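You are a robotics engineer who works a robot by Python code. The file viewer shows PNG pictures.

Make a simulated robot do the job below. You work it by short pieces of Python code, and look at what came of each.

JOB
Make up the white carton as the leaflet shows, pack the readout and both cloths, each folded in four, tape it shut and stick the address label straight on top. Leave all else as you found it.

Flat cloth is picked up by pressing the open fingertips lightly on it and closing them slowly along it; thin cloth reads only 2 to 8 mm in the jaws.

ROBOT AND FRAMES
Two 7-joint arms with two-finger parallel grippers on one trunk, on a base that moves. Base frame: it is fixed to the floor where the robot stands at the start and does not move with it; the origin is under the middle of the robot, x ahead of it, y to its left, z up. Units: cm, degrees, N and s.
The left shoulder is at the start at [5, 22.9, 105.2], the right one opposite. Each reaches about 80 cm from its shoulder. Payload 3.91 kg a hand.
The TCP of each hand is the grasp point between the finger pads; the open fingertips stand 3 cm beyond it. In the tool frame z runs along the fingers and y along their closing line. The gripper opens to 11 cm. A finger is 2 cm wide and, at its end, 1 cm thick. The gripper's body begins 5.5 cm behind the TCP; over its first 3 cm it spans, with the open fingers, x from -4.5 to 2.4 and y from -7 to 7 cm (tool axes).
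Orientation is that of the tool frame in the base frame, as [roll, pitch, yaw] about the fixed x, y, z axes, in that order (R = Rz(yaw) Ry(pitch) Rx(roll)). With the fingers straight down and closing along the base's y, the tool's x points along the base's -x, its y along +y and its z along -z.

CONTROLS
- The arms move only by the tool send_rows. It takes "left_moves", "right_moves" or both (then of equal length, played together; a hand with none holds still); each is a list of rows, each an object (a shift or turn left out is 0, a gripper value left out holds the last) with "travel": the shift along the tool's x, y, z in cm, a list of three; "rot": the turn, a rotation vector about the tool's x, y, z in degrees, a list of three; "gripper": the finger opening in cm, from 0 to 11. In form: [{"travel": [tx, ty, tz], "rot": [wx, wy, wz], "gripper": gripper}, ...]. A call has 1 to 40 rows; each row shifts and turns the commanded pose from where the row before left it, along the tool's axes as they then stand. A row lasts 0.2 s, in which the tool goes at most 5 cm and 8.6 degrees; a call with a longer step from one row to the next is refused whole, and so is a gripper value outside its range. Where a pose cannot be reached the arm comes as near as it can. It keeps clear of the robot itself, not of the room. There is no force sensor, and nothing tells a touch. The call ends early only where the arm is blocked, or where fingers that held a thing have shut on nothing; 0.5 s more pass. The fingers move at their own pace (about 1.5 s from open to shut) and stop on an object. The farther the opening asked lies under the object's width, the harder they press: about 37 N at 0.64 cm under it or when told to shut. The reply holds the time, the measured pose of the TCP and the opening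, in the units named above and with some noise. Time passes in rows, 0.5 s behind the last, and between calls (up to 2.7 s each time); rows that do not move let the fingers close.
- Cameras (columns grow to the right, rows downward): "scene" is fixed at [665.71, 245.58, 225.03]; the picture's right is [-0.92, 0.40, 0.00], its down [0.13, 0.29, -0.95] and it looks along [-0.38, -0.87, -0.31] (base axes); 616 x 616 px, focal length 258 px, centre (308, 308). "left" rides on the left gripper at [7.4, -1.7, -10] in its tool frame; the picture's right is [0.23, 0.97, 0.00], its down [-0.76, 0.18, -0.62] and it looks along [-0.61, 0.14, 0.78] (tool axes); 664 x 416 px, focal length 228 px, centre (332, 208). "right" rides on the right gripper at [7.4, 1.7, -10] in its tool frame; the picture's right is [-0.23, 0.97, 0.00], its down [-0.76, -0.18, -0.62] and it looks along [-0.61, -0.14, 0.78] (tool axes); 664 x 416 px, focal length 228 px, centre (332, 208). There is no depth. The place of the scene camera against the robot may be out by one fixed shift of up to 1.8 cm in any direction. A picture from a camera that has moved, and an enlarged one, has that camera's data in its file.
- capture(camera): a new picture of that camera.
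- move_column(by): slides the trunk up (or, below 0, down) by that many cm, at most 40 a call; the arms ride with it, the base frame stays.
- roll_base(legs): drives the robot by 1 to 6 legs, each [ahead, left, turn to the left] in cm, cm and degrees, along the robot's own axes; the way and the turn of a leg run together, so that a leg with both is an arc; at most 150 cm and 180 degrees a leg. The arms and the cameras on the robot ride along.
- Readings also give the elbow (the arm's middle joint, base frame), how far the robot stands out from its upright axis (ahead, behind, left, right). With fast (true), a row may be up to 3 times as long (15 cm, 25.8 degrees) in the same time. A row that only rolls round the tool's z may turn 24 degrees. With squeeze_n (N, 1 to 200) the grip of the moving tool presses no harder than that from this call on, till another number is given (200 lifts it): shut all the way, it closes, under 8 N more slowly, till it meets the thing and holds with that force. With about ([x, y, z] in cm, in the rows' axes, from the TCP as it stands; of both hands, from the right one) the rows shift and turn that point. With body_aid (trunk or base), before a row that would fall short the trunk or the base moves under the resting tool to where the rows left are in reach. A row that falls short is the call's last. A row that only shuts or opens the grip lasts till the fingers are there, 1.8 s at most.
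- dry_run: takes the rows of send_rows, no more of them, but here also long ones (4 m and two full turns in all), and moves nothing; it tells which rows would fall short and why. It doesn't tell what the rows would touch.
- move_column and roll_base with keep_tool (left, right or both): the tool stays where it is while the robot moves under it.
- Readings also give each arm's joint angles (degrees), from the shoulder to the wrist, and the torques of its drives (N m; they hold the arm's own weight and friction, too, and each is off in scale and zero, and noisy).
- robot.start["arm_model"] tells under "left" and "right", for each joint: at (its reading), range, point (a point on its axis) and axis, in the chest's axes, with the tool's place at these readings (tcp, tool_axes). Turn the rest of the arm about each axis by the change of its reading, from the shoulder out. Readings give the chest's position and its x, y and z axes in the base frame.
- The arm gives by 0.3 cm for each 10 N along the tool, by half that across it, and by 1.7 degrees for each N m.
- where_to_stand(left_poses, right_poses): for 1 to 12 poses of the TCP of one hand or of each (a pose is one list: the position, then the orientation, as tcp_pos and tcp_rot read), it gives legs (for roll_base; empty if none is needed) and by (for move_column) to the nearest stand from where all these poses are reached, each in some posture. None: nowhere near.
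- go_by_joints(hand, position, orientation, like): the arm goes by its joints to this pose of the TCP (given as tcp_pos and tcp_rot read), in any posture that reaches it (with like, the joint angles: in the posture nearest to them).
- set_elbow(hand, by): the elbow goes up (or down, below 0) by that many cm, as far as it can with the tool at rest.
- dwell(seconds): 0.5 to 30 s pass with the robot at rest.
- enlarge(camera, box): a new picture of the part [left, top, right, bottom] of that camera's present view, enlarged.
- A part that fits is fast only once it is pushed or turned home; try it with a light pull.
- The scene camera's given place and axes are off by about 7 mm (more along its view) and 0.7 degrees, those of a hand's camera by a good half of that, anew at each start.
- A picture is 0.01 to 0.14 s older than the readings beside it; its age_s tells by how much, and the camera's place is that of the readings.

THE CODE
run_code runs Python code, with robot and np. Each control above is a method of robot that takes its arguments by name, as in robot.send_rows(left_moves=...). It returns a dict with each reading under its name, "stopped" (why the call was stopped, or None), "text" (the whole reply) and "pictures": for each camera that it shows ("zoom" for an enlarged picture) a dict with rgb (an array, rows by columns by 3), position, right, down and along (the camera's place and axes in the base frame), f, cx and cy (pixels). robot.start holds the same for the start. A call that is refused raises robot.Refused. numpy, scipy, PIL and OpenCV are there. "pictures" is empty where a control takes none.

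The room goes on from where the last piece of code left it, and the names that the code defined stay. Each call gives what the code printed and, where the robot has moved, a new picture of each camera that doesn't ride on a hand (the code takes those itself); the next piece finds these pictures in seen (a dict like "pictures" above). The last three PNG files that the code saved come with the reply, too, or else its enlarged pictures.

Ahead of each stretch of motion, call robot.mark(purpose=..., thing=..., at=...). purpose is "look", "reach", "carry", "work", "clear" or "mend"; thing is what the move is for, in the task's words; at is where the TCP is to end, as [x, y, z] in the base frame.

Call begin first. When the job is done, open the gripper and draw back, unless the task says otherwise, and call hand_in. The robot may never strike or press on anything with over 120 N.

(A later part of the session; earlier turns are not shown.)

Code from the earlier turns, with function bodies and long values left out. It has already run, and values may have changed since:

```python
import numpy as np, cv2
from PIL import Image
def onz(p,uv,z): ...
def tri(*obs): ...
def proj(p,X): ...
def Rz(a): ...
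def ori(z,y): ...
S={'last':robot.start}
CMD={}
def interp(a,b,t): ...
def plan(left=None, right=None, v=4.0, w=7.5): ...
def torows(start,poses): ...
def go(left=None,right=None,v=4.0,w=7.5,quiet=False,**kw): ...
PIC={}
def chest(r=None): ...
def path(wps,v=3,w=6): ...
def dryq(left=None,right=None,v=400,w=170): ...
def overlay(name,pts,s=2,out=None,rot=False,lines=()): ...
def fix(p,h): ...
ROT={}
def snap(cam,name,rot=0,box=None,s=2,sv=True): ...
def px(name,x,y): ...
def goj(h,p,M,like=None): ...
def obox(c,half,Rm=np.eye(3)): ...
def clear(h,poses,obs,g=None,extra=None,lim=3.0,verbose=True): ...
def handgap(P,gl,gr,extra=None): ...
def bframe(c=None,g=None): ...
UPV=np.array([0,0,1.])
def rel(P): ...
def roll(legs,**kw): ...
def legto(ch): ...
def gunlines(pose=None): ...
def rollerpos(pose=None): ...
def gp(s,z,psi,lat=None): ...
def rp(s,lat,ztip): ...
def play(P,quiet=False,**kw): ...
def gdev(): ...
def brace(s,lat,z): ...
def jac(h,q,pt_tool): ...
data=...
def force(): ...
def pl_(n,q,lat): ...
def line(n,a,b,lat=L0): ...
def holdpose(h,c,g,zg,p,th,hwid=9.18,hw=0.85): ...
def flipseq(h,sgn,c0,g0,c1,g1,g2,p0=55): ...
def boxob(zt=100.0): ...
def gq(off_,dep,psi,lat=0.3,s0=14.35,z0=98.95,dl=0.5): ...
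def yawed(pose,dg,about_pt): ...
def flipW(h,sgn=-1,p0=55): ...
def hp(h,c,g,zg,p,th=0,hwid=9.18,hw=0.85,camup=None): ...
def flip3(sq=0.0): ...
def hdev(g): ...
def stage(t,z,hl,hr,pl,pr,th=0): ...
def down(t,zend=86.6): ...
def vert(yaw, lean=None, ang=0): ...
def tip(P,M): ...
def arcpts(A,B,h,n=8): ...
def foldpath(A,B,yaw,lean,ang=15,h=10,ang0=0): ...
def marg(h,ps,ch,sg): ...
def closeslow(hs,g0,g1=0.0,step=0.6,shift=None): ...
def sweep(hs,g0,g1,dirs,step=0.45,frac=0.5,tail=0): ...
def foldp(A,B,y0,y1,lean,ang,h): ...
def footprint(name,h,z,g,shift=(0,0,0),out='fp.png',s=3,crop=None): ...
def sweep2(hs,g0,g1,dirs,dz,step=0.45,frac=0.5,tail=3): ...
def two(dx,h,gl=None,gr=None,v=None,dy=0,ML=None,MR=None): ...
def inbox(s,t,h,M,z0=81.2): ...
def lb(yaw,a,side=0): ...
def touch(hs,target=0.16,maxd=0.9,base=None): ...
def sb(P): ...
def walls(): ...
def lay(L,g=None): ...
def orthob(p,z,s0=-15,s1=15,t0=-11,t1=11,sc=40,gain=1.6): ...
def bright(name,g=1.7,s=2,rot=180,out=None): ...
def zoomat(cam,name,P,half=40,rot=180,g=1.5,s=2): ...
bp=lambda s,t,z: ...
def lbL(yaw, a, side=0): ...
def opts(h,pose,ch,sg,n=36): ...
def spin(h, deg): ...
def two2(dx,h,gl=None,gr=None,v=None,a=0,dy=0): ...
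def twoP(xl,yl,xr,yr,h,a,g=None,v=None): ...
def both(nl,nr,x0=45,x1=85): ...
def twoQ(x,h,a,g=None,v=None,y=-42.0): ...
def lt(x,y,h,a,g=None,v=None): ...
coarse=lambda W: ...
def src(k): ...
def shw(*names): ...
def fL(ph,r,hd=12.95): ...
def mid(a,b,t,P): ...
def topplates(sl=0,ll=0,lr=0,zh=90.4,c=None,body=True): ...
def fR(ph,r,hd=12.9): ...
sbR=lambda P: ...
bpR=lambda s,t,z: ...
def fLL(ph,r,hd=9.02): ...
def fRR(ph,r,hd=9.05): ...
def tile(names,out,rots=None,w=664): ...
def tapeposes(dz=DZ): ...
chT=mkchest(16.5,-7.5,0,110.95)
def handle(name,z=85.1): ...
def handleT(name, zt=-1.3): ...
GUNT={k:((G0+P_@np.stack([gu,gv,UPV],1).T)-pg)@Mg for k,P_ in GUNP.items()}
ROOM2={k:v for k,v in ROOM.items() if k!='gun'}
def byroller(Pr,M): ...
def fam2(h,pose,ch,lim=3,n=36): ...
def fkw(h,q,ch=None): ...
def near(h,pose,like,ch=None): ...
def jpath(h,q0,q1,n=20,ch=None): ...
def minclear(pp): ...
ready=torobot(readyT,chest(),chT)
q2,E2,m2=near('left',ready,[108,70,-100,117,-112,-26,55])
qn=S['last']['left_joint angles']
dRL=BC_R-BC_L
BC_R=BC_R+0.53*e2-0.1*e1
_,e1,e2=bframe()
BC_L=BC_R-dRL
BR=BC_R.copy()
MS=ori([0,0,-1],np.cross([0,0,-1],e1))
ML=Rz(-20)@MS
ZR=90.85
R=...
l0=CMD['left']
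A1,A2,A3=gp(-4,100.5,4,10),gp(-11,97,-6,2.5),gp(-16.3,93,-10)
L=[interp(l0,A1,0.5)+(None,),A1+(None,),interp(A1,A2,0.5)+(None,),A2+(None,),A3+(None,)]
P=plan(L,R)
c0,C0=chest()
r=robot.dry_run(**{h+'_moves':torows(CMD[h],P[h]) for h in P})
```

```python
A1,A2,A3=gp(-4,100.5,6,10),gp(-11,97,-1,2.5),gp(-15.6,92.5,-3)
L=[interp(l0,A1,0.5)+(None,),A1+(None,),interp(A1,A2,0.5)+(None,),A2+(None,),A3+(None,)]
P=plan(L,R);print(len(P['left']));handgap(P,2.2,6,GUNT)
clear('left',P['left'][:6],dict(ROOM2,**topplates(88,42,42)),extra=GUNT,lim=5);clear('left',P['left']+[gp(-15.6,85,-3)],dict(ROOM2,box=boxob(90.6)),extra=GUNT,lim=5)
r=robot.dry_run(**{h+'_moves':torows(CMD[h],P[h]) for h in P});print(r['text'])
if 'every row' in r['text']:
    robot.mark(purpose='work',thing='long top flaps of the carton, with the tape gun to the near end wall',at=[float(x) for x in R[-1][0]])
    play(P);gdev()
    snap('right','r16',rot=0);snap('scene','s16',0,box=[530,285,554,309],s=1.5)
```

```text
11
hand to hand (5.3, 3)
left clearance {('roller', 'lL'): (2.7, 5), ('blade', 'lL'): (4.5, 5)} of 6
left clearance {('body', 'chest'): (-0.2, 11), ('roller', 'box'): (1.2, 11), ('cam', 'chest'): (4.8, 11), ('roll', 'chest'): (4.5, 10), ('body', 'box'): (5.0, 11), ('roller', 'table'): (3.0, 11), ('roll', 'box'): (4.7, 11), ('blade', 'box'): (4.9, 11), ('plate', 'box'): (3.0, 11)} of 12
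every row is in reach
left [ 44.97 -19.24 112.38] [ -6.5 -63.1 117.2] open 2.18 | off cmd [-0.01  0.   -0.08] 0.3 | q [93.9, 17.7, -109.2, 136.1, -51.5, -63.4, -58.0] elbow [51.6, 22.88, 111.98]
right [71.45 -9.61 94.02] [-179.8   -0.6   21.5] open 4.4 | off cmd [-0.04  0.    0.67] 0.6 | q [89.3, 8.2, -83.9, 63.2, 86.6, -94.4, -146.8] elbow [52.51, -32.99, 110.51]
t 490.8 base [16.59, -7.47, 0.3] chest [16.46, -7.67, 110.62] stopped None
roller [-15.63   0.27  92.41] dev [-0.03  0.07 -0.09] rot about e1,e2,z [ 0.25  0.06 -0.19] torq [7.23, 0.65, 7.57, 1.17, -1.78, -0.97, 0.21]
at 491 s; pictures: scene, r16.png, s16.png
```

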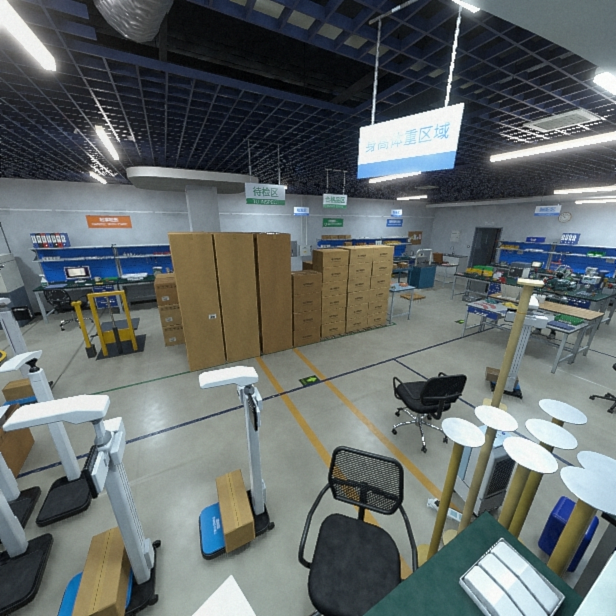

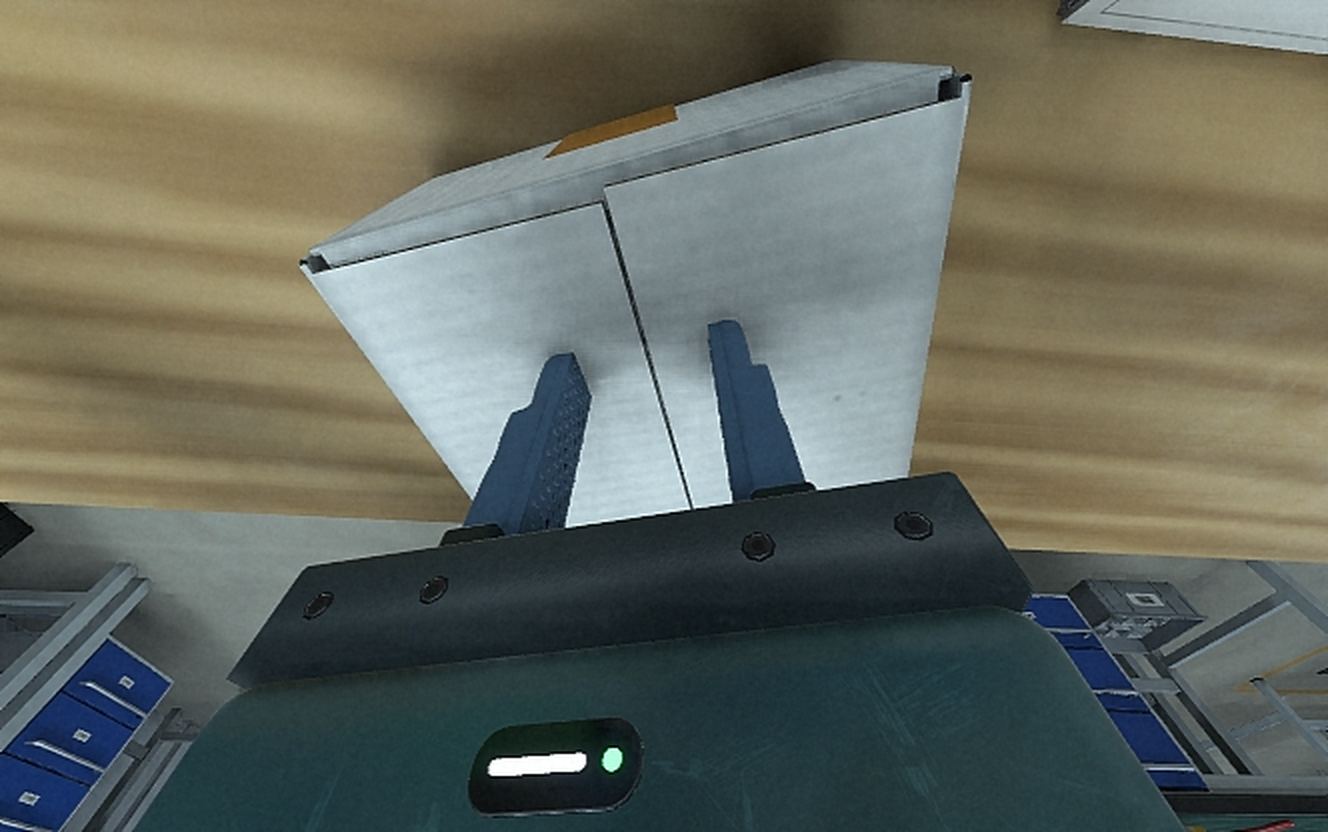

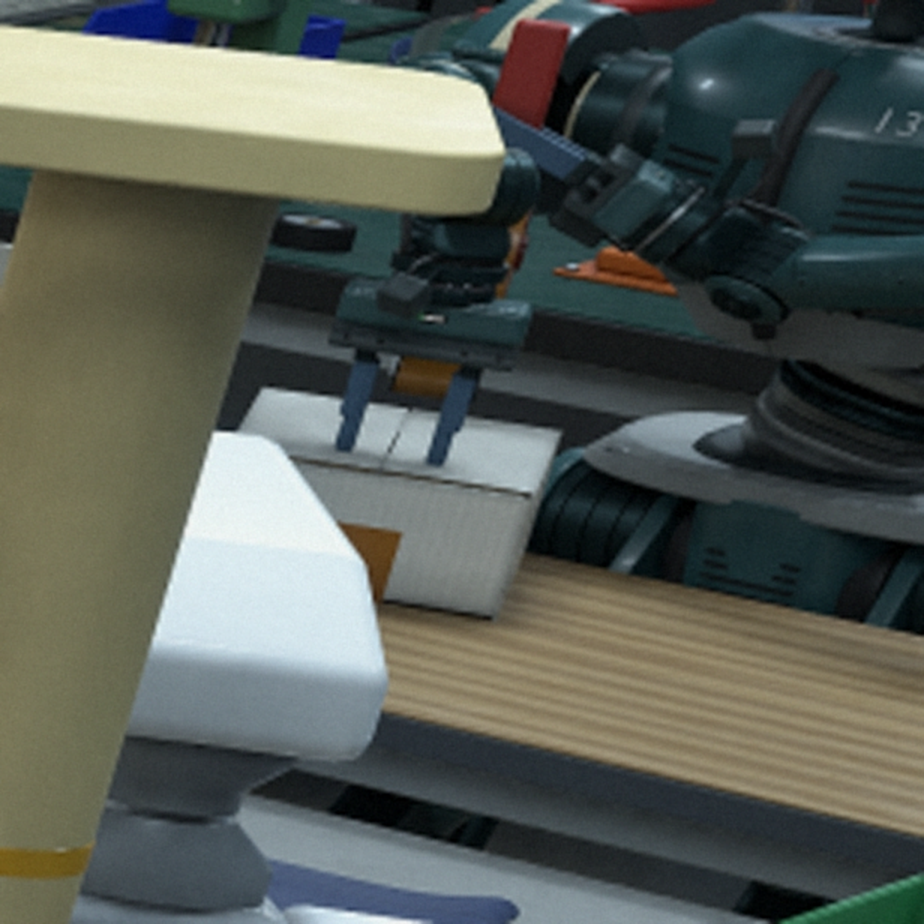

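```python
ims=[]
for i in range(4):
    p=robot.enlarge(camera='scene',box=[535,291,547,303])['pictures']['zoom'];ims.append(p['rgb'].astype(float))
p=dict(p);p['rgb']=np.mean(ims,0);PIC['s17']=fix(p,'scene');ROT['s17']=(0,2)
bright('s17',1.3,2,0)
for n,X in(('seam near',bpR(-12.75,0,91)),('seam far',bpR(12.75,0,91)),('near L',bpR(-12.9,9.17,91)),('near R',bpR(-12.9,-9.17,91)),('roller c',rollerpos()),('roller L',rollerpos()+2.4*e2),('roller R',rollerpos()-2.4*e2)):
    print(n,(proj(PIC['s17'],X)*2).round())
print('seam R cam',[sbR(onz(*px('r16',*q),91.0)) for q in((605,203),(692,508))],'corners',[sbR(onz(*px('r16',*q),90.9)) for q in((301,265),(972,80),(471,498),(910,474))],'far wall',[sbR(onz(*px('r16',*q),90.5)) for q in((311,250),(951,66))])
```

```text
seam near [626. 562.]
seam far [586. 643.]
near L [826. 590.]
near R [431. 533.]
roller c [641. 529.]
roller L [693. 537.]
roller R [590. 522.]
seam R cam [array([12.29, -0.17, 91.  ]), array([-0.56, -0.12, 91.  ])] corners [array([12.67,  9.27, 90.9 ]), array([12.91, -9.5 , 90.9 ]), array([ 2.09,  9.23, 90.9 ]), array([-0.57, -9.33, 90.9 ])] far wall [array([12.93,  9.  , 90.5 ]), array([13.25, -9.17, 90.5 ])]
at 491 s; pictures: s17.png
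```

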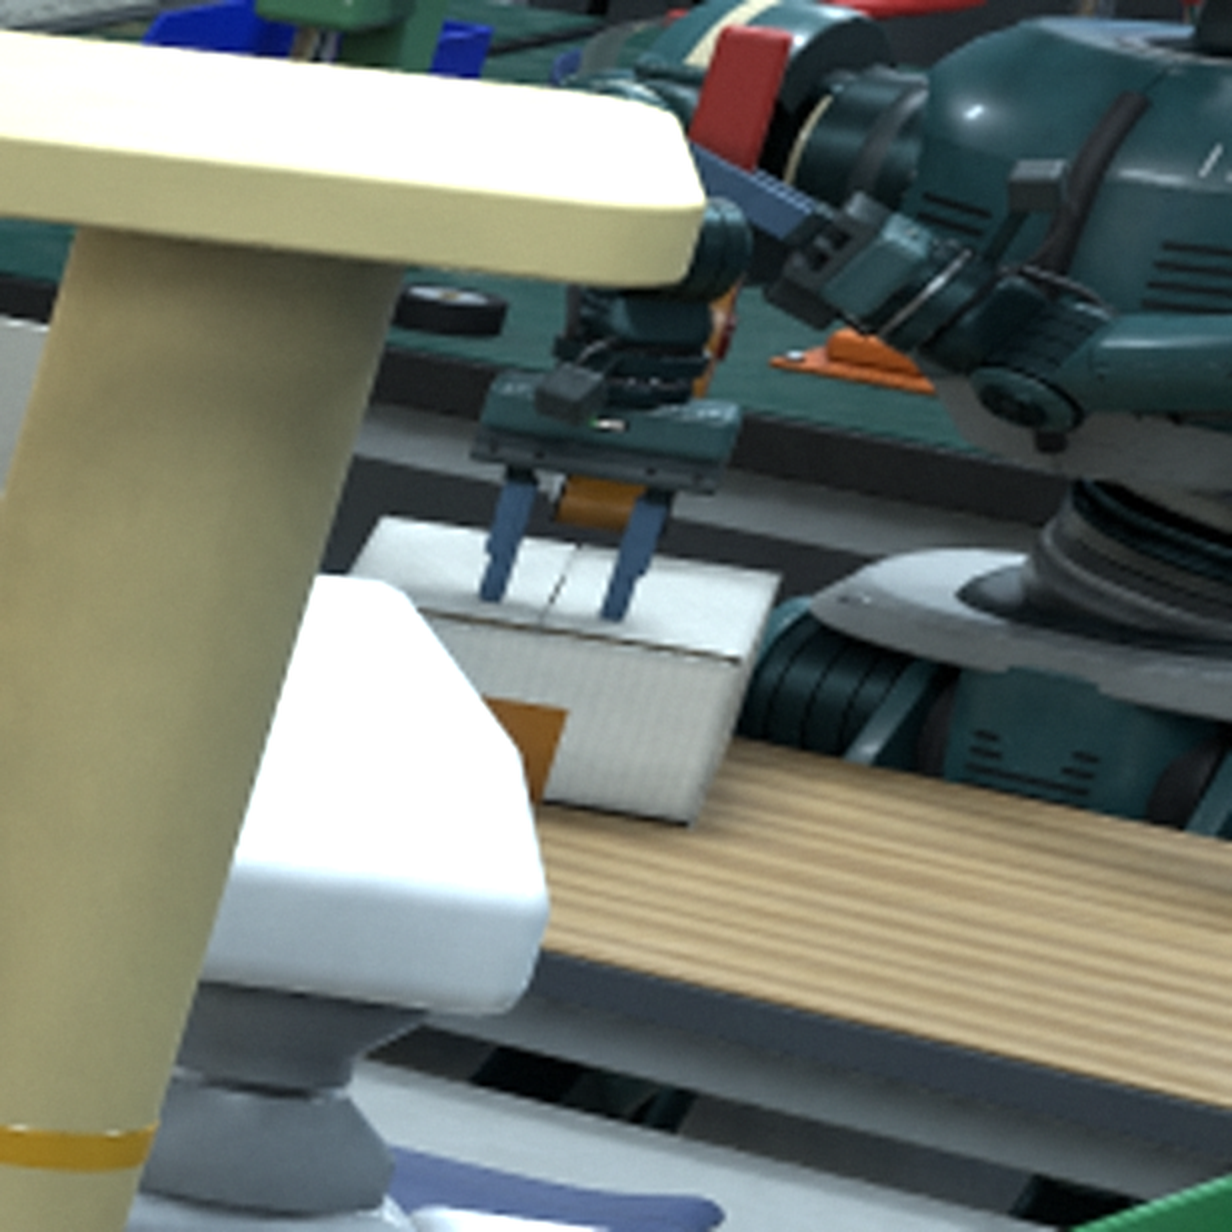

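```python
LAT=-0.5
data['R44']=(S['last']['left_joint angles'],S['last']['left_joint torques'])
W=[gp(-15.3,87,-3)+(None,2.5),gp(-15.0,85.1,-3)+(None,1.2)]
dryq(coarse(W))
robot.mark(purpose='work',thing='tape, on the near end wall',at=[float(x) for x in gp(-13.6,85.1,-3)[0]])
go(W,quiet=True);gdev();d0=rel(rollerpos())-rel(rollerpos(CMD['left']))
data['R44']=(S['last']['left_joint angles'],S['last']['left_joint torques'])
go([gp(-13.7,85.1,-3)+(None,0.7)]);gdev();force()
snap('right','r17',rot=0,sv=False);print('box',[sbR(onz(*px('r17',*q),90.9)) for q in((301,265),)],np.abs(PIC['r17']['rgb'][:250].astype(float)-PIC['r16']['rgb'][:250]).mean())
snap('left','l17',rot=0)
```

```text
DRY: every row is in reach
roller [-14.97  -0.38  85.04] dev [ 0.03  0.12 -0.06] rot about e1,e2,z [ 0.26 -0.03 -0.07] torq [7.8, -0.41, 7.48, 2.93, -1.64, -1.03, 0.16]
left [ 46.98 -19.19 105.06] [ -5.2 -63.2 116.1] open 2.18 | off cmd [-0.02  0.   -0.  ] 0.7 | q [84.6, 17.7, -117.4, 127.5, -67.6, -63.6, -51.1] elbow [51.4, 23.0, 107.1]
right [71.46 -9.61 94.01] [-179.7   -0.7   21.5] open 4.4 | off cmd [-0.03  0.    0.66] 0.8 | q [89.1, 8.2, -84.0, 63.2, 86.5, -94.2, -146.8] elbow [52.49, -33.01, 110.59]
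t 493.1 base [16.59, -7.47, 0.3] chest [16.45, -7.67, 110.84] stopped None
roller [-13.95  -0.4   85.04] dev [-0.25  0.1  -0.06] rot about e1,e2,z [ 0.3   0.66 -0.13] torq [7.5, 0.8, 7.4, 1.68, -1.91, -1.28, -0.02]
force [-2.2  1.8  0.7]
box [array([12.67,  9.28, 90.9 ])] 2.9346847389558235
at 493 s; pictures: scene, l17.png
```

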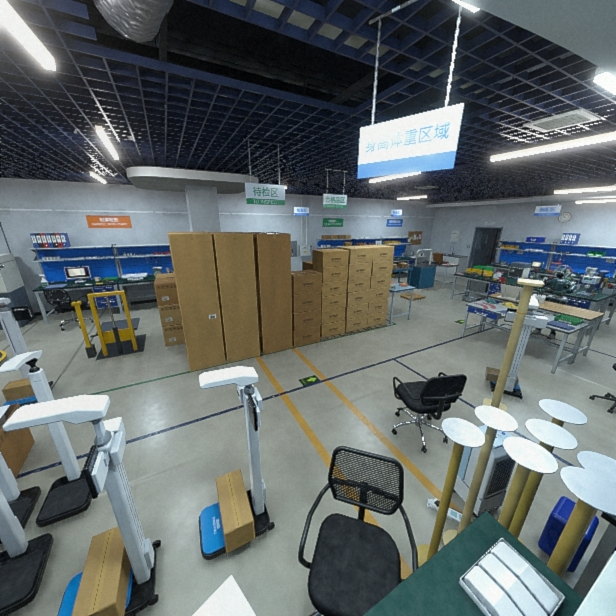

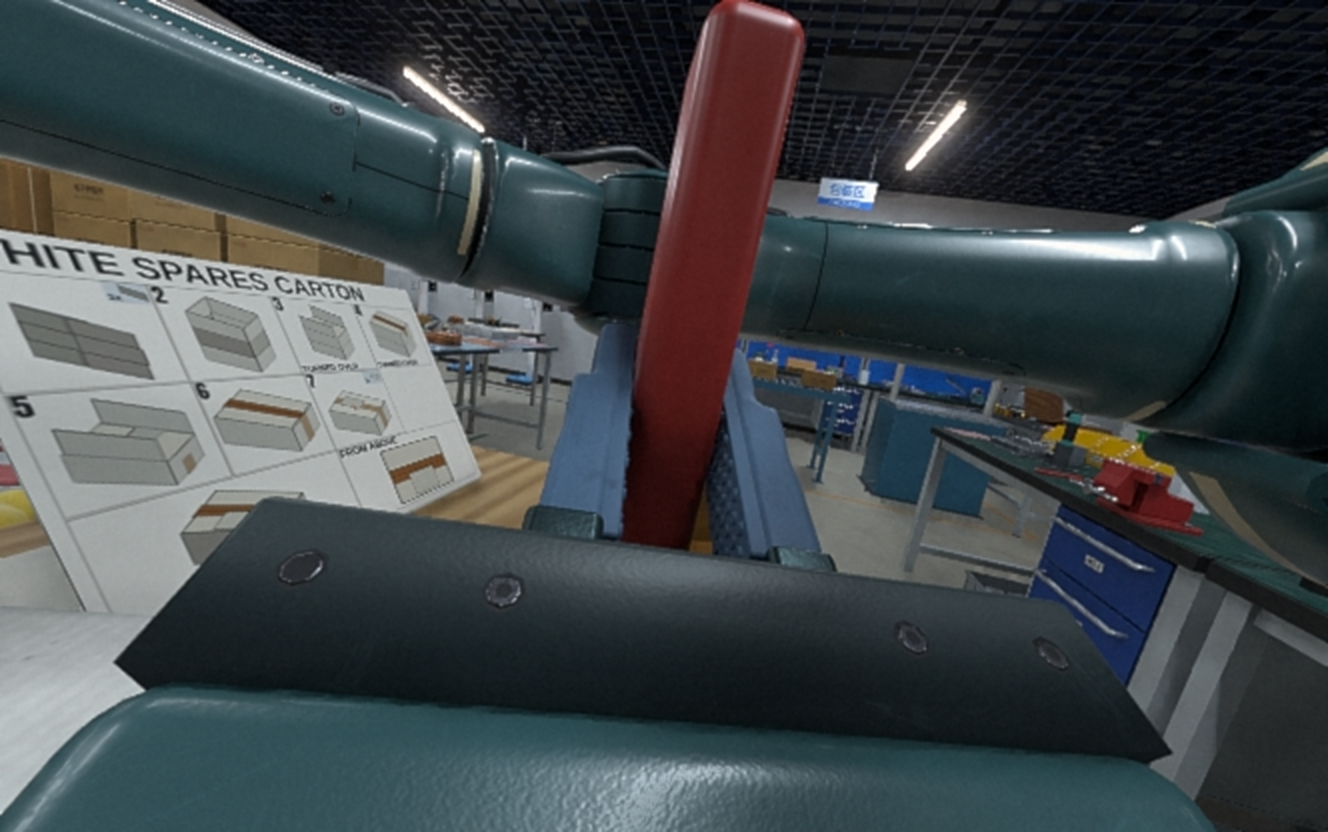

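```python
W=[gp(-13.35,85.1,-3)+(None,1.0),gp(-13.35,88.2,-3)+(None,1.0)]
W2=[gp(-13.4,89.95,-3)+(None,1.0),gp(-13.3,90.65,-3)+(None,1.0),gp(-12.85,91.3,-3)+(None,1.0),gp(-12.0,91.5,-4)+(None,1.0),gp(-10.8,91.35,-5)+(None,1.2)]
dryq(coarse(W+W2))
robot.mark(purpose='work',thing='tape, along the top seam',at=[float(x) for x in W2[-1][0]])
go(W,quiet=True);gdev();force()
go(W2);gdev();force()
def sczoom(name,box=(535,291,547,303),n=3,g=1.3):
    ims=[]
    for i in range(n):
        p=robot.enlarge(camera='scene',box=list(box))['pictures']['zoom'];ims.append(p['rgb'].astype(float))
    p=dict(p);p['rgb']=np.mean(ims,0);PIC[name]=fix(p,'scene');ROT[name]=(0,2);bright(name,g,2,0)
sczoom('s18')
```

```text
DRY: every row is in reach
roller [-13.88  -0.37  88.08] dev [-0.53  0.13 -0.12] rot about e1,e2,z [ 0.26  1.2  -0.06] torq [8.33, 1.53, 7.72, 0.79, -1.98, -1.28, -0.2]
force [-3.6  3.1  1.1]
left [ 48.6  -18.45 111.47] [ -5.4 -63.2 116.2] open 2.31 | off cmd [-0.45 -0.07  0.35] 2.6 | q [93.3, 21.7, -111.0, 131.0, -58.0, -58.8, -49.4] elbow [51.01, 25.01, 112.0]
right [71.46 -9.62 94.01] [-179.8   -0.8   21.5] open 4.4 | off cmd [-0.03 -0.01  0.66] 0.8 | q [88.9, 8.3, -84.1, 63.1, 86.3, -93.9, -146.9] elbow [52.49, -33.01, 110.59]
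t 496.0 base [16.58, -7.47, 0.3] chest [16.38, -7.66, 111.01] stopped None
roller [-12.14  -0.31  91.45] dev [-1.34  0.19  0.1 ] rot about e1,e2,z [ 0.31  2.57 -0.2 ] torq [7.29, 3.38, 4.16, -1.61, -0.5, -0.63, -0.73]
force [-8.6  1.9  9.8]
at 496 s; pictures: scene, s18.png
```

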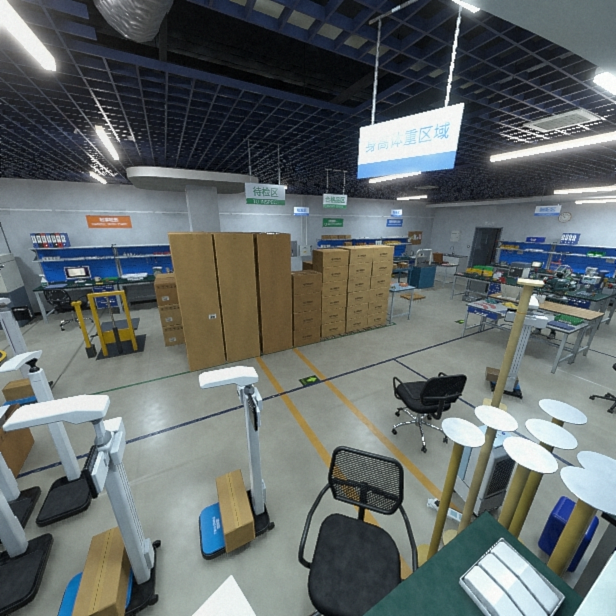

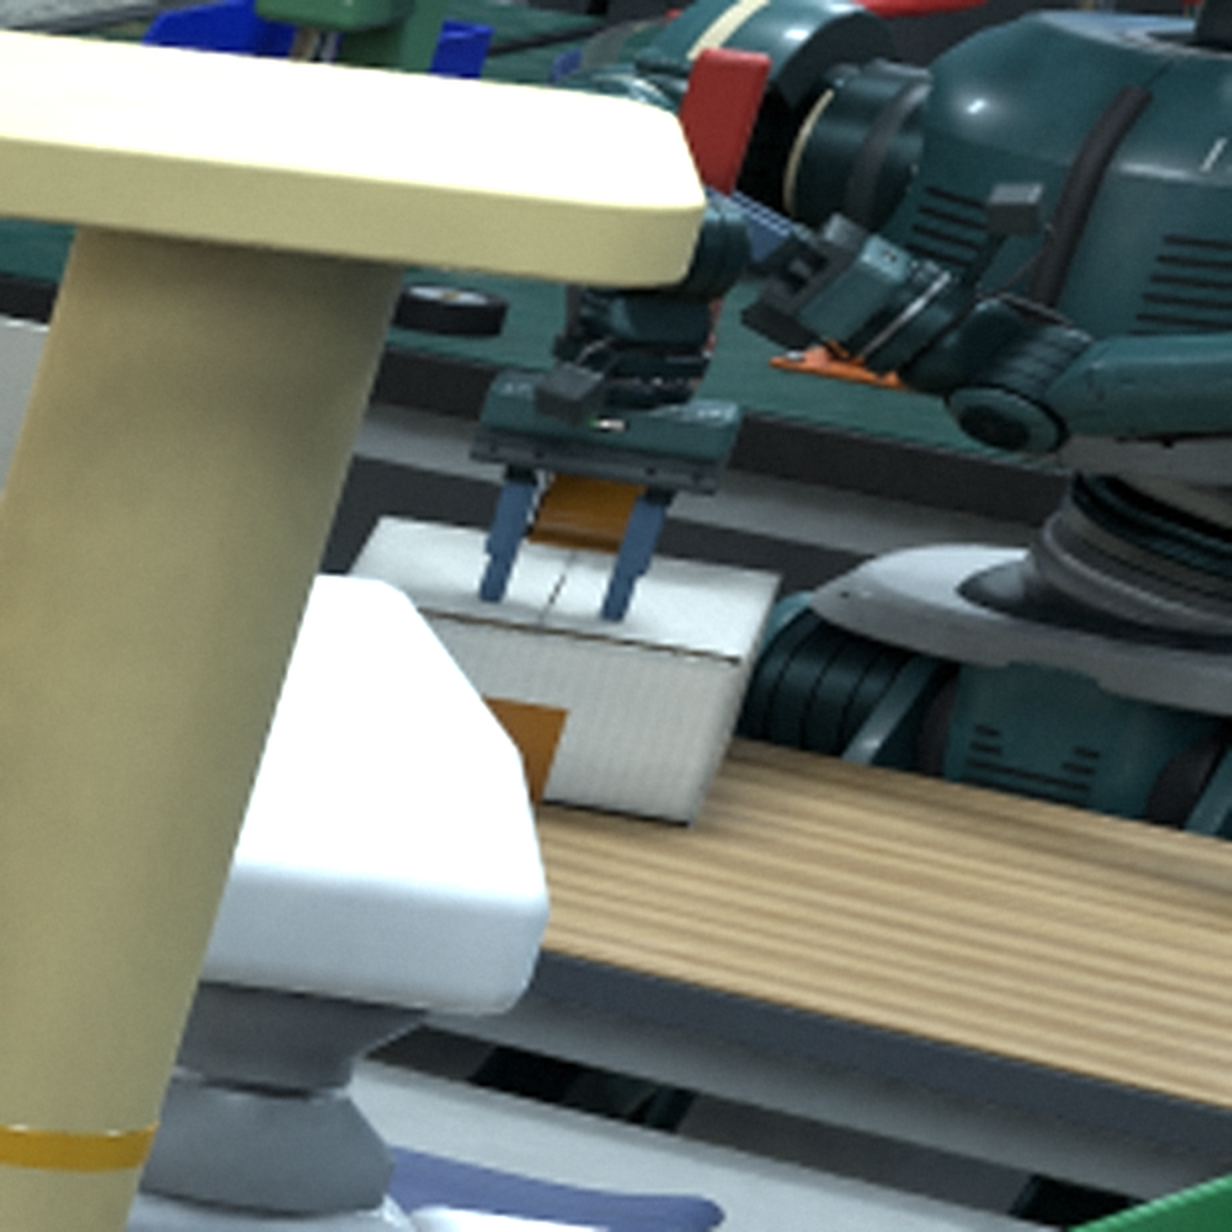

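```python
go([gp(-10.8,91.75,-5)+(None,0.5),gp(-9.5,91.7,-6)+(None,0.8)]);gdev();force()
snap('left','l19',rot=0,sv=False);handleT('l19');handleT('l17')
sczoom('s19')
```

```text
left [ 49.53 -18.08 111.66] [ -7.8 -63.1 118.3] open 2.46 | off cmd [-0.41 -0.05  0.29] 2.5 | q [94.0, 23.2, -111.0, 130.0, -59.5, -56.9, -47.6] elbow [50.79, 25.71, 112.31]
right [71.46 -9.62 94.01] [-179.7   -0.8   21.5] open 4.4 | off cmd [-0.03 -0.01  0.66] 0.9 | q [88.9, 8.3, -84.1, 63.1, 86.3, -93.9, -146.8] elbow [52.49, -33.01, 110.59]
t 496.9 base [16.59, -7.47, 0.3] chest [16.38, -7.66, 111.01] stopped None
roller [-10.76  -0.31  91.74] dev [-1.26  0.19  0.04] rot about e1,e2,z [ 0.32  2.48 -0.24] torq [7.64, 3.7, 4.35, -2.25, -0.74, -0.68, -0.83]
force [-9.7  3.   9.5]
l19 [(0.3, 2.15), (0.52, 1.95), (0.84, 1.67)] far end 8.83
l17 [(-0.12, 2.2), (-0.22, 1.9), (-0.18, 1.8)] far end 8.63
at 497 s; pictures: scene, s19.png
```

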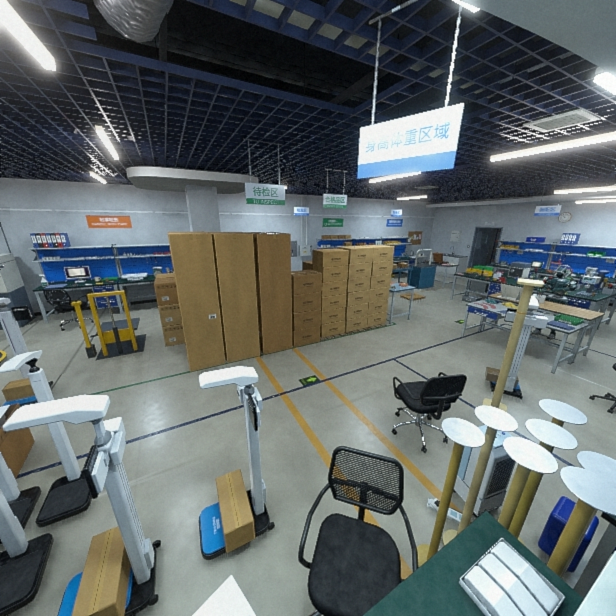

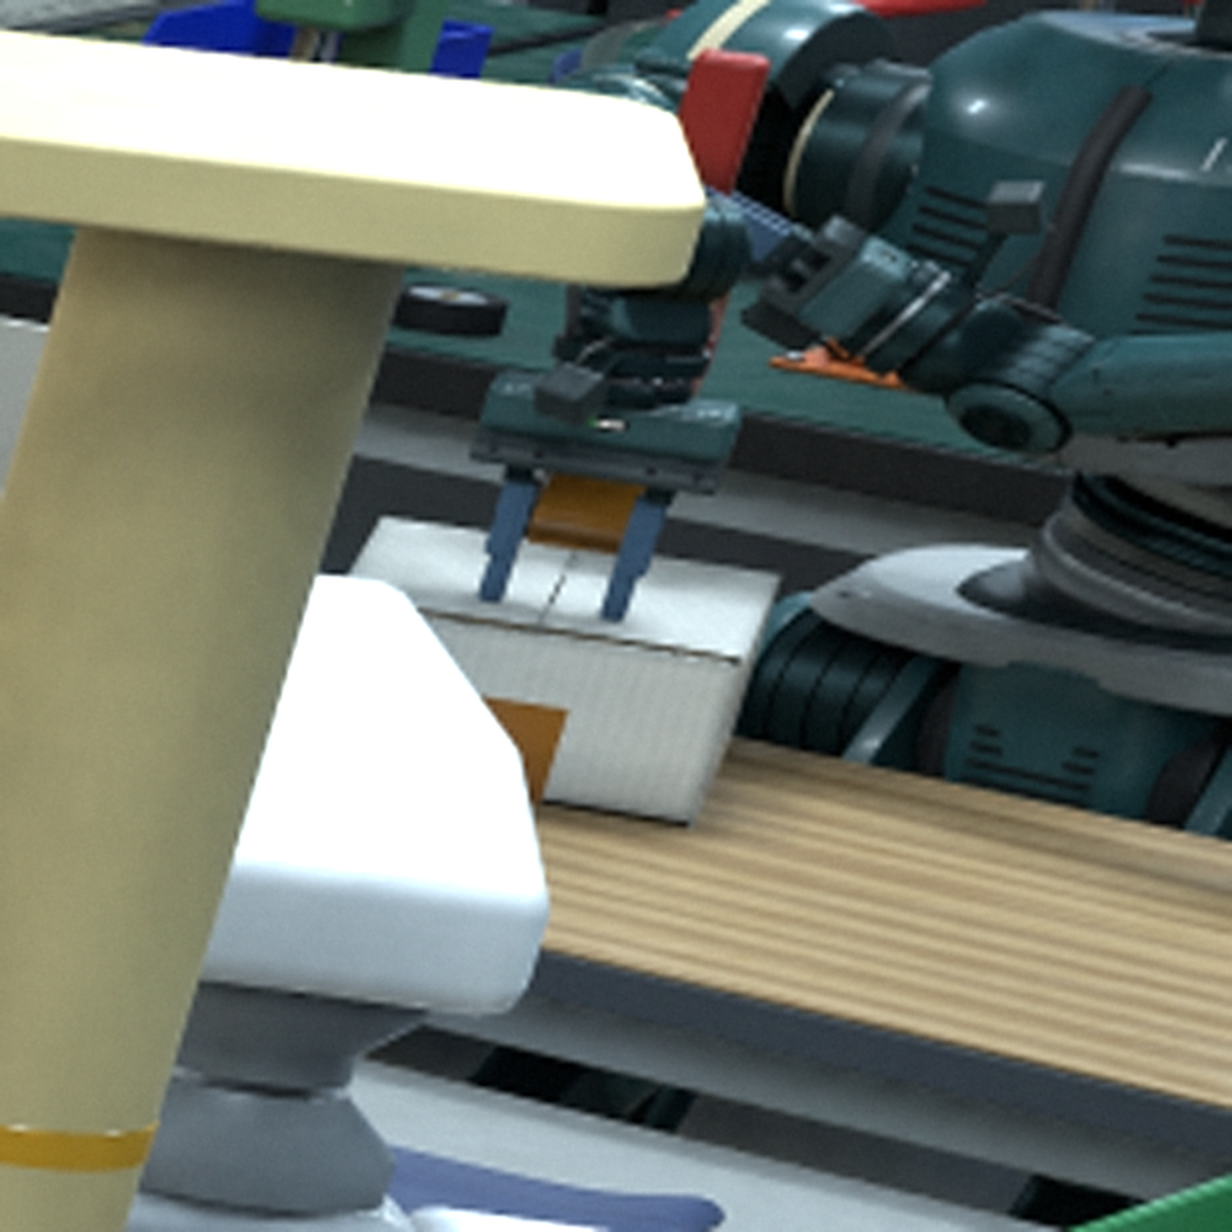

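```python
robot.mark(purpose='mend',thing='tape gun, easing the roller over the flaps\' end',at=[float(x) for x in gp(-12.0,92.1,-5)[0]])
go([gp(-12.9,91.65,-5)+(None,1.2)],quiet=True);gdev();force();print(S['last']['left_opening'])
snap('left','l20',rot=0,sv=False);handleT('l20')
go([gp(-12.8,92.2,-5)+(None,0.6),gp(-11.9,92.15,-5)+(None,0.6)]);gdev();force()
snap('left','l21',rot=0,sv=False);Image.fromarray(np.vstack([handleT(n) for n in('l13','l19','l20','l21')])).save('h.png')
sczoom('s21')
```

```text
roller [-13.12  -0.58  91.69] dev [-0.22 -0.08  0.04] rot about e1,e2,z [-0.35  0.46 -0.02] torq [7.72, 2.04, 6.52, 0.36, -1.17, -0.96, -0.09]
force [-4.4  2.6  4.5]
2.18
l20 [(-0.14, 2.02), (-0.21, 1.82), (-0.15, 1.75)] far end 8.78
left [ 48.01 -18.72 111.94] [-11.2 -62.5 121.6] open 2.18 | off cmd [-0.02  0.06  0.02] 0.2 | q [94.4, 20.9, -111.2, 131.5, -57.9, -59.1, -51.7] elbow [51.12, 24.58, 112.6]
right [71.47 -9.62 94.01] [-179.7   -0.6   21.5] open 4.4 | off cmd [-0.02 -0.01  0.66] 0.7 | q [88.9, 8.3, -84.1, 63.2, 86.4, -94.0, -146.8] elbow [52.51, -32.99, 110.68]
t 499.0 base [16.59, -7.47, 0.3] chest [16.46, -7.65, 111.06] stopped None
roller [-11.84  -0.45  92.18] dev [0.06 0.05 0.03] rot about e1,e2,z [-0.05 -0.15  0.03] torq [7.6, 0.66, 7.46, 1.09, -1.61, -1.13, 0.2]
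force [-2.4  4.5  2.8]
l13 [(-0.14, 2.17), (-0.14, 2.12), (-0.11, 2.12)] far end 8.93
l19 [(0.3, 2.15), (0.52, 1.95), (0.84, 1.67)] far end 8.83
l20 [(-0.14, 2.02), (-0.21, 1.82), (-0.15, 1.75)] far end 8.78
l21 [(-0.16, 2.07), (-0.21, 1.82), (-0.18, 1.75)] far end 8.8
at 499 s; pictures: scene, h.png, s21.png
```

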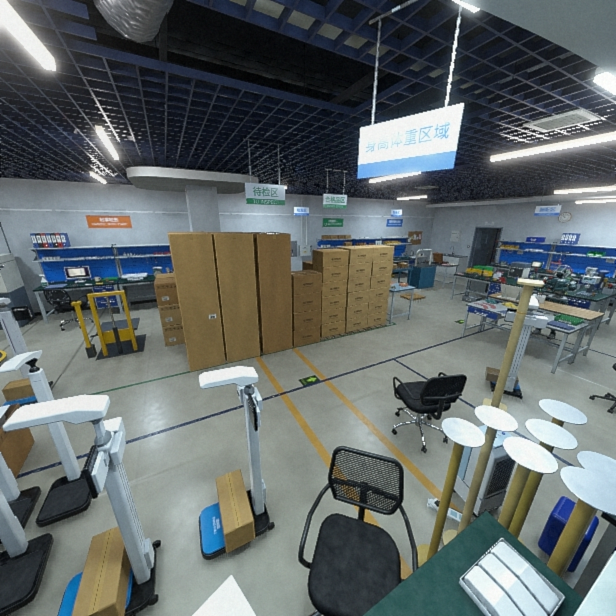

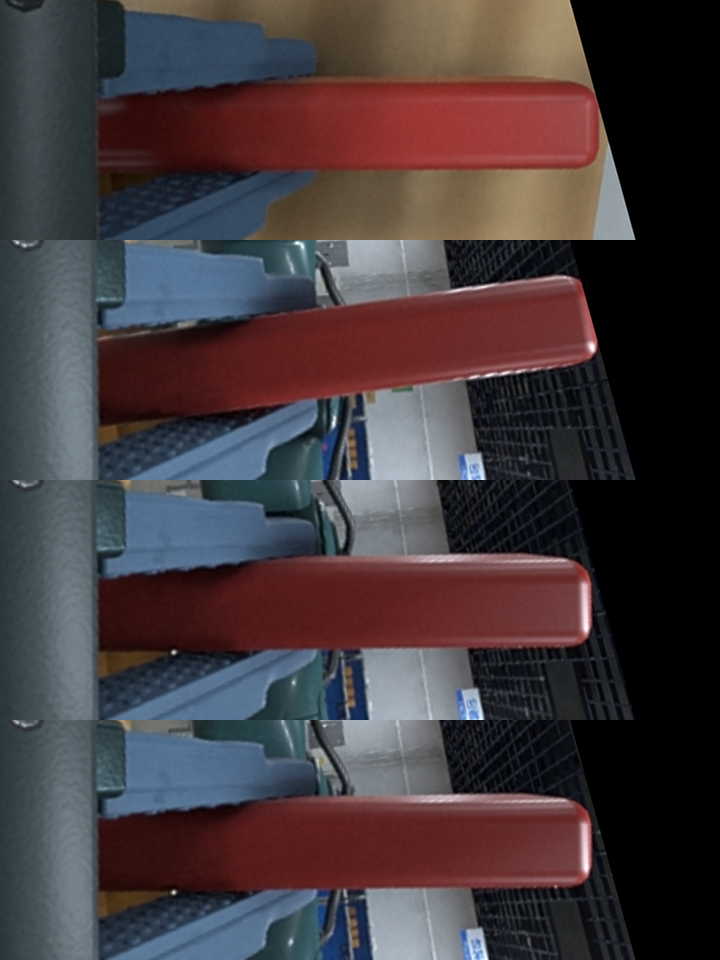

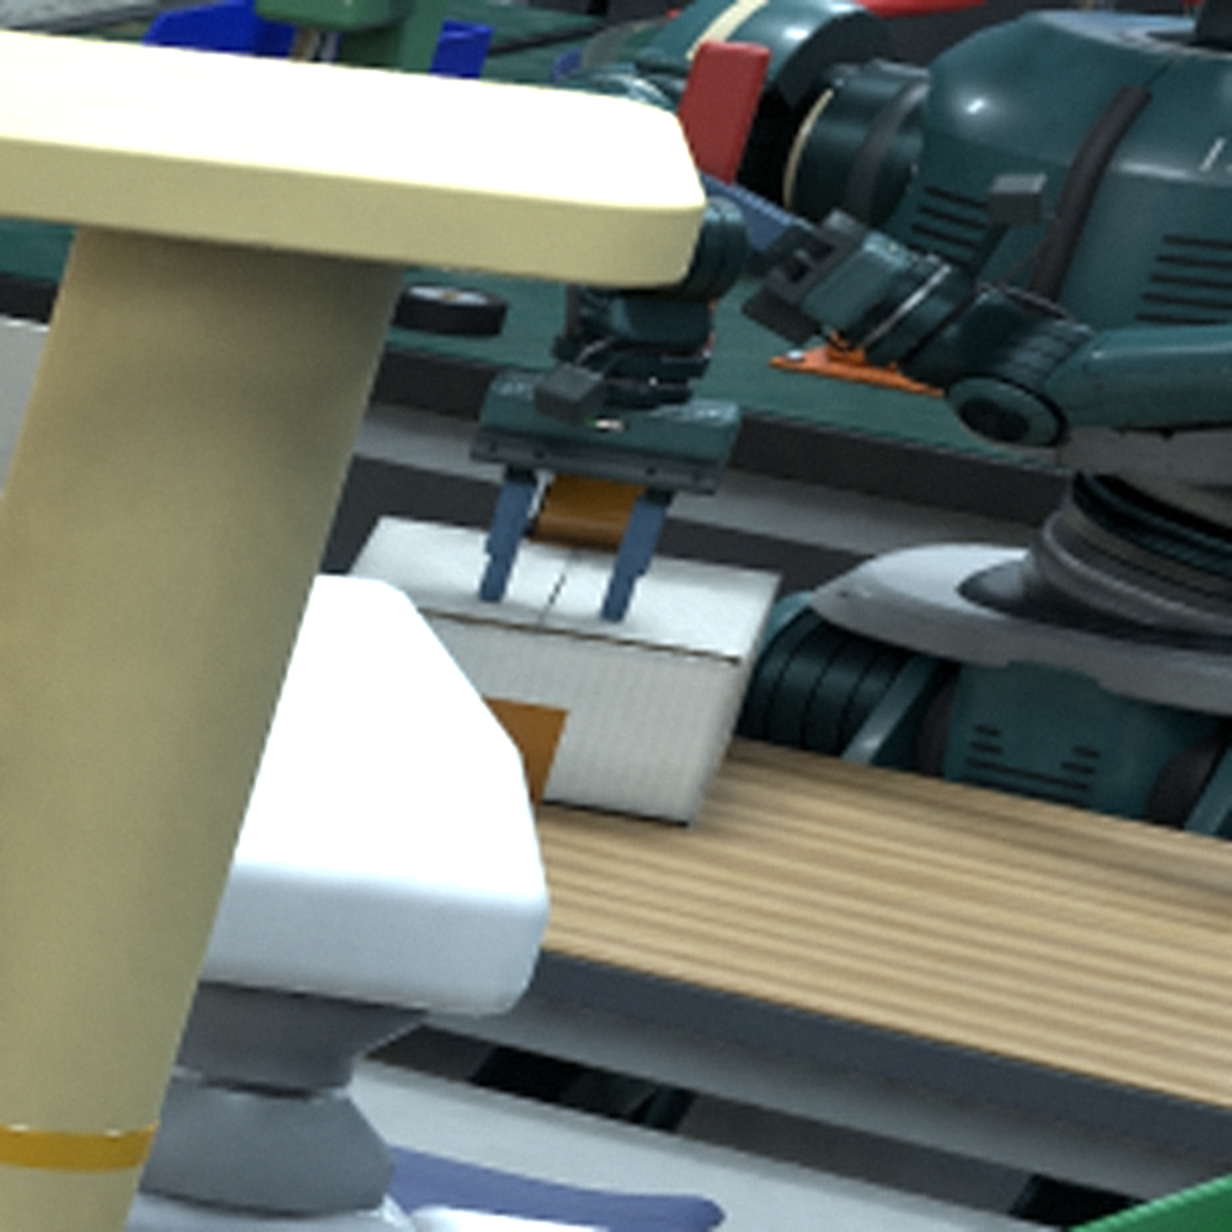

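```python
robot.mark(purpose='work',thing='tape, along the top seam',at=[float(x) for x in gp(-3,91.7,-10)[0]])
go([gp(-11.8,91.8,-5)+(None,1.0),gp(-8.5,91.75,-7)+(None,1.2)],quiet=True);gdev();force()
d=rel(rollerpos())-rel(rollerpos(CMD['left']))
if abs(d[0])<0.5:
    zc=91.75-np.clip(0.33-d[2],-0.2,0.4);print('zc',zc)
    W=[gp(-7.5,zc,-7.5)+(None,1.5),gp(-3.0,zc-0.05,-10)+(None,1.6)]
    P=plan(left=W,right=[(None,None,None)]);w=handgap(P,2.18,4.4,GUNT)
    if w[0]>1.5: play(P);gdev();force()
sczoom('s22')
```

```text
roller [-8.3  -0.58 92.15] dev [ 0.2  -0.08  0.4 ] rot about e1,e2,z [-0.32 -0.69 -0.07] torq [6.58, 0.68, 4.05, 0.26, 0.22, -0.34, 0.39]
force [-4.2  3.4 11.4]
zc 91.82146867914638
hand to hand (5.3, 3)
left [ 54.67 -16.11 111.26] [-22.8 -60.8 131.5] open 2.18 | off cmd [-0.05  0.02  0.29] 1.0 | q [96.4, 28.4, -113.4, 121.5, -73.9, -50.4, -35.3] elbow [49.6, 28.4, 113.31]
right [71.48 -9.64 93.99] [-179.5   -0.7   21.5] open 4.42 | off cmd [-0.01 -0.03  0.64] 0.9 | q [89.0, 8.3, -84.0, 63.1, 86.5, -94.0, -146.9] elbow [52.48, -33.1, 110.61]
t 501.4 base [16.59, -7.47, 0.3] chest [16.45, -7.64, 110.89] stopped None
roller [-2.74 -0.58 92.18] dev [ 0.26 -0.08  0.41] rot about e1,e2,z [-0.26 -0.9  -0.3 ] torq [6.61, 0.55, 4.71, 0.24, 0.22, -0.3, 0.43]
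force [-4.5  3.9 10.2]
at 501 s; pictures: scene, s22.png
```

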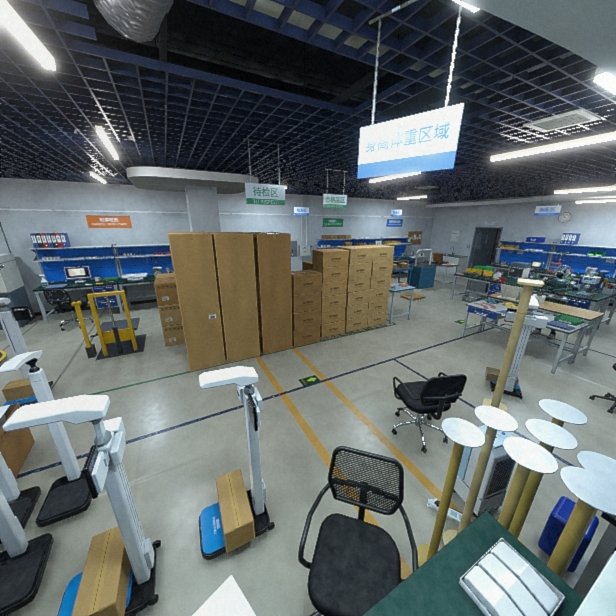

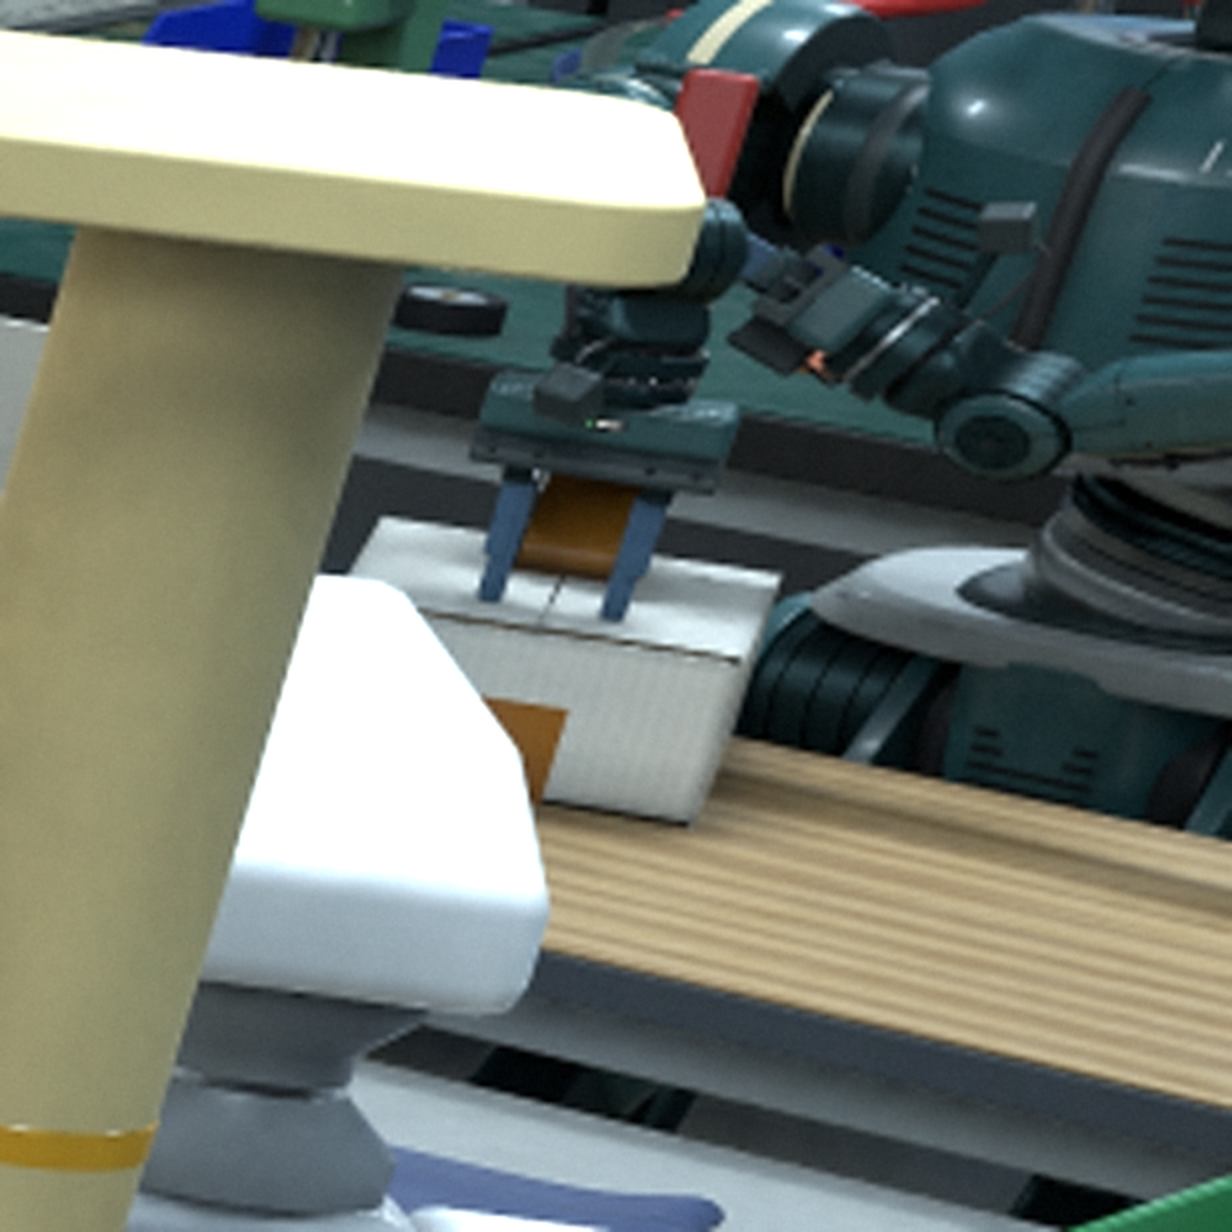

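```python
pB=BR+8.95*e1-12.9*e2
WR=[(rp(7.3,-0.2,93.3),MS,None,1.5),(rp(8,-7,94),interp((np.zeros(3),MS),(np.zeros(3),ML),0.5)[1],11.0),(pB+96.3*UPV,ML,None,2.5),(pB+95*UPV,ML,None,0.65),(pB+93.5*UPV,ML,None,0.8)]
WL=[gp(-3.0,91.55,-10)+(None,)]
P=plan(WL,WR);handgap(P,2.18,11,GUNT);clear('right',P['right'],ROOM2,g=11,lim=5)
RUN=[gp(s,np.interp(s,[-3,4,11.5],[91.65,91.45,91.05]),-10+(s+3)/14.5*64)+(None,3) for s in np.linspace(-3,11.5,15)[1:]]
rest=[gp(14.6,91.6,54),gp(15.2,89.5,54),gp(14,85.5,54),gq(-0.8,5,38,LAT,z0=90.5)]
pp=path([w[:2] for w in RUN]+rest);off=dRL
handgap({'left':[(p+off,M) for p,M in pp],'right':[WR[-1][:2]]*len(pp)},2.18,11,GUNT)
clear('left',pp,ROOM2,extra=GUNT,lim=4)
dryq(WL+[None]*4+RUN+[q+(None,) for q in rest],coarse(WR))
```

```text
hand to hand (5.5, 0)
right clearance {('cam', 'leaflet'): (3.9, 10)} of 11
hand to hand (1.6, 6)
left clearance {('roller', 'labelblock'): (2.6, 16), ('plate', 'labelblock'): (1.9, 18), ('roller', 'table'): (3.4, 19), ('roll', 'labelblock'): (3.6, 18)} of 22
DRY: every row is in reach
at 501 s; pictures: scene
```

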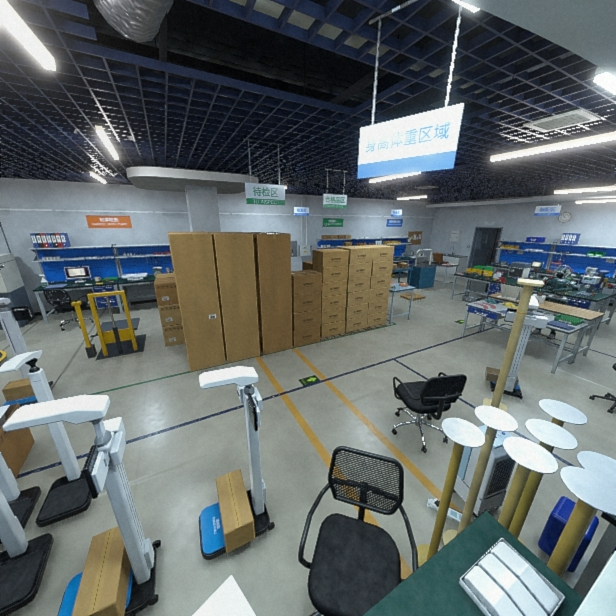

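```python
robot.mark(purpose='work',thing='carton, bracing it beside the seam',at=[float(x) for x in WR[-1][0]])
play(P);gdev()
snap('right','r23',rot=0);sczoom('s23')
```

```text
left [ 54.79 -16.19 111.18] [-23.8 -60.7 132.6] open 2.18 | off cmd [ 0.07 -0.06  0.43] 1.4 | q [96.4, 28.2, -113.5, 121.1, -74.2, -50.3, -35.5] elbow [49.72, 28.31, 113.29]
right [ 78.   -20.86  94.07] [-179.4   -0.4    1.8] open 10.98 | off cmd [-0.06  0.03  0.57] 0.7 | q [89.5, 14.1, -83.7, 48.4, 85.9, -93.7, -147.8] elbow [52.1, -36.2, 110.92]
t 503.9 base [16.59, -7.47, 0.3] chest [16.44, -7.63, 110.94] stopped None
roller [-2.5  -0.64 92.17] dev [ 0.5  -0.14  0.62] rot about e1,e2,z [-0.18 -1.39 -0.07] torq [5.69, -0.32, 3.89, 0.78, 0.37, -0.18, 0.57]
at 504 s; pictures: scene, r23.png, s23.png
```

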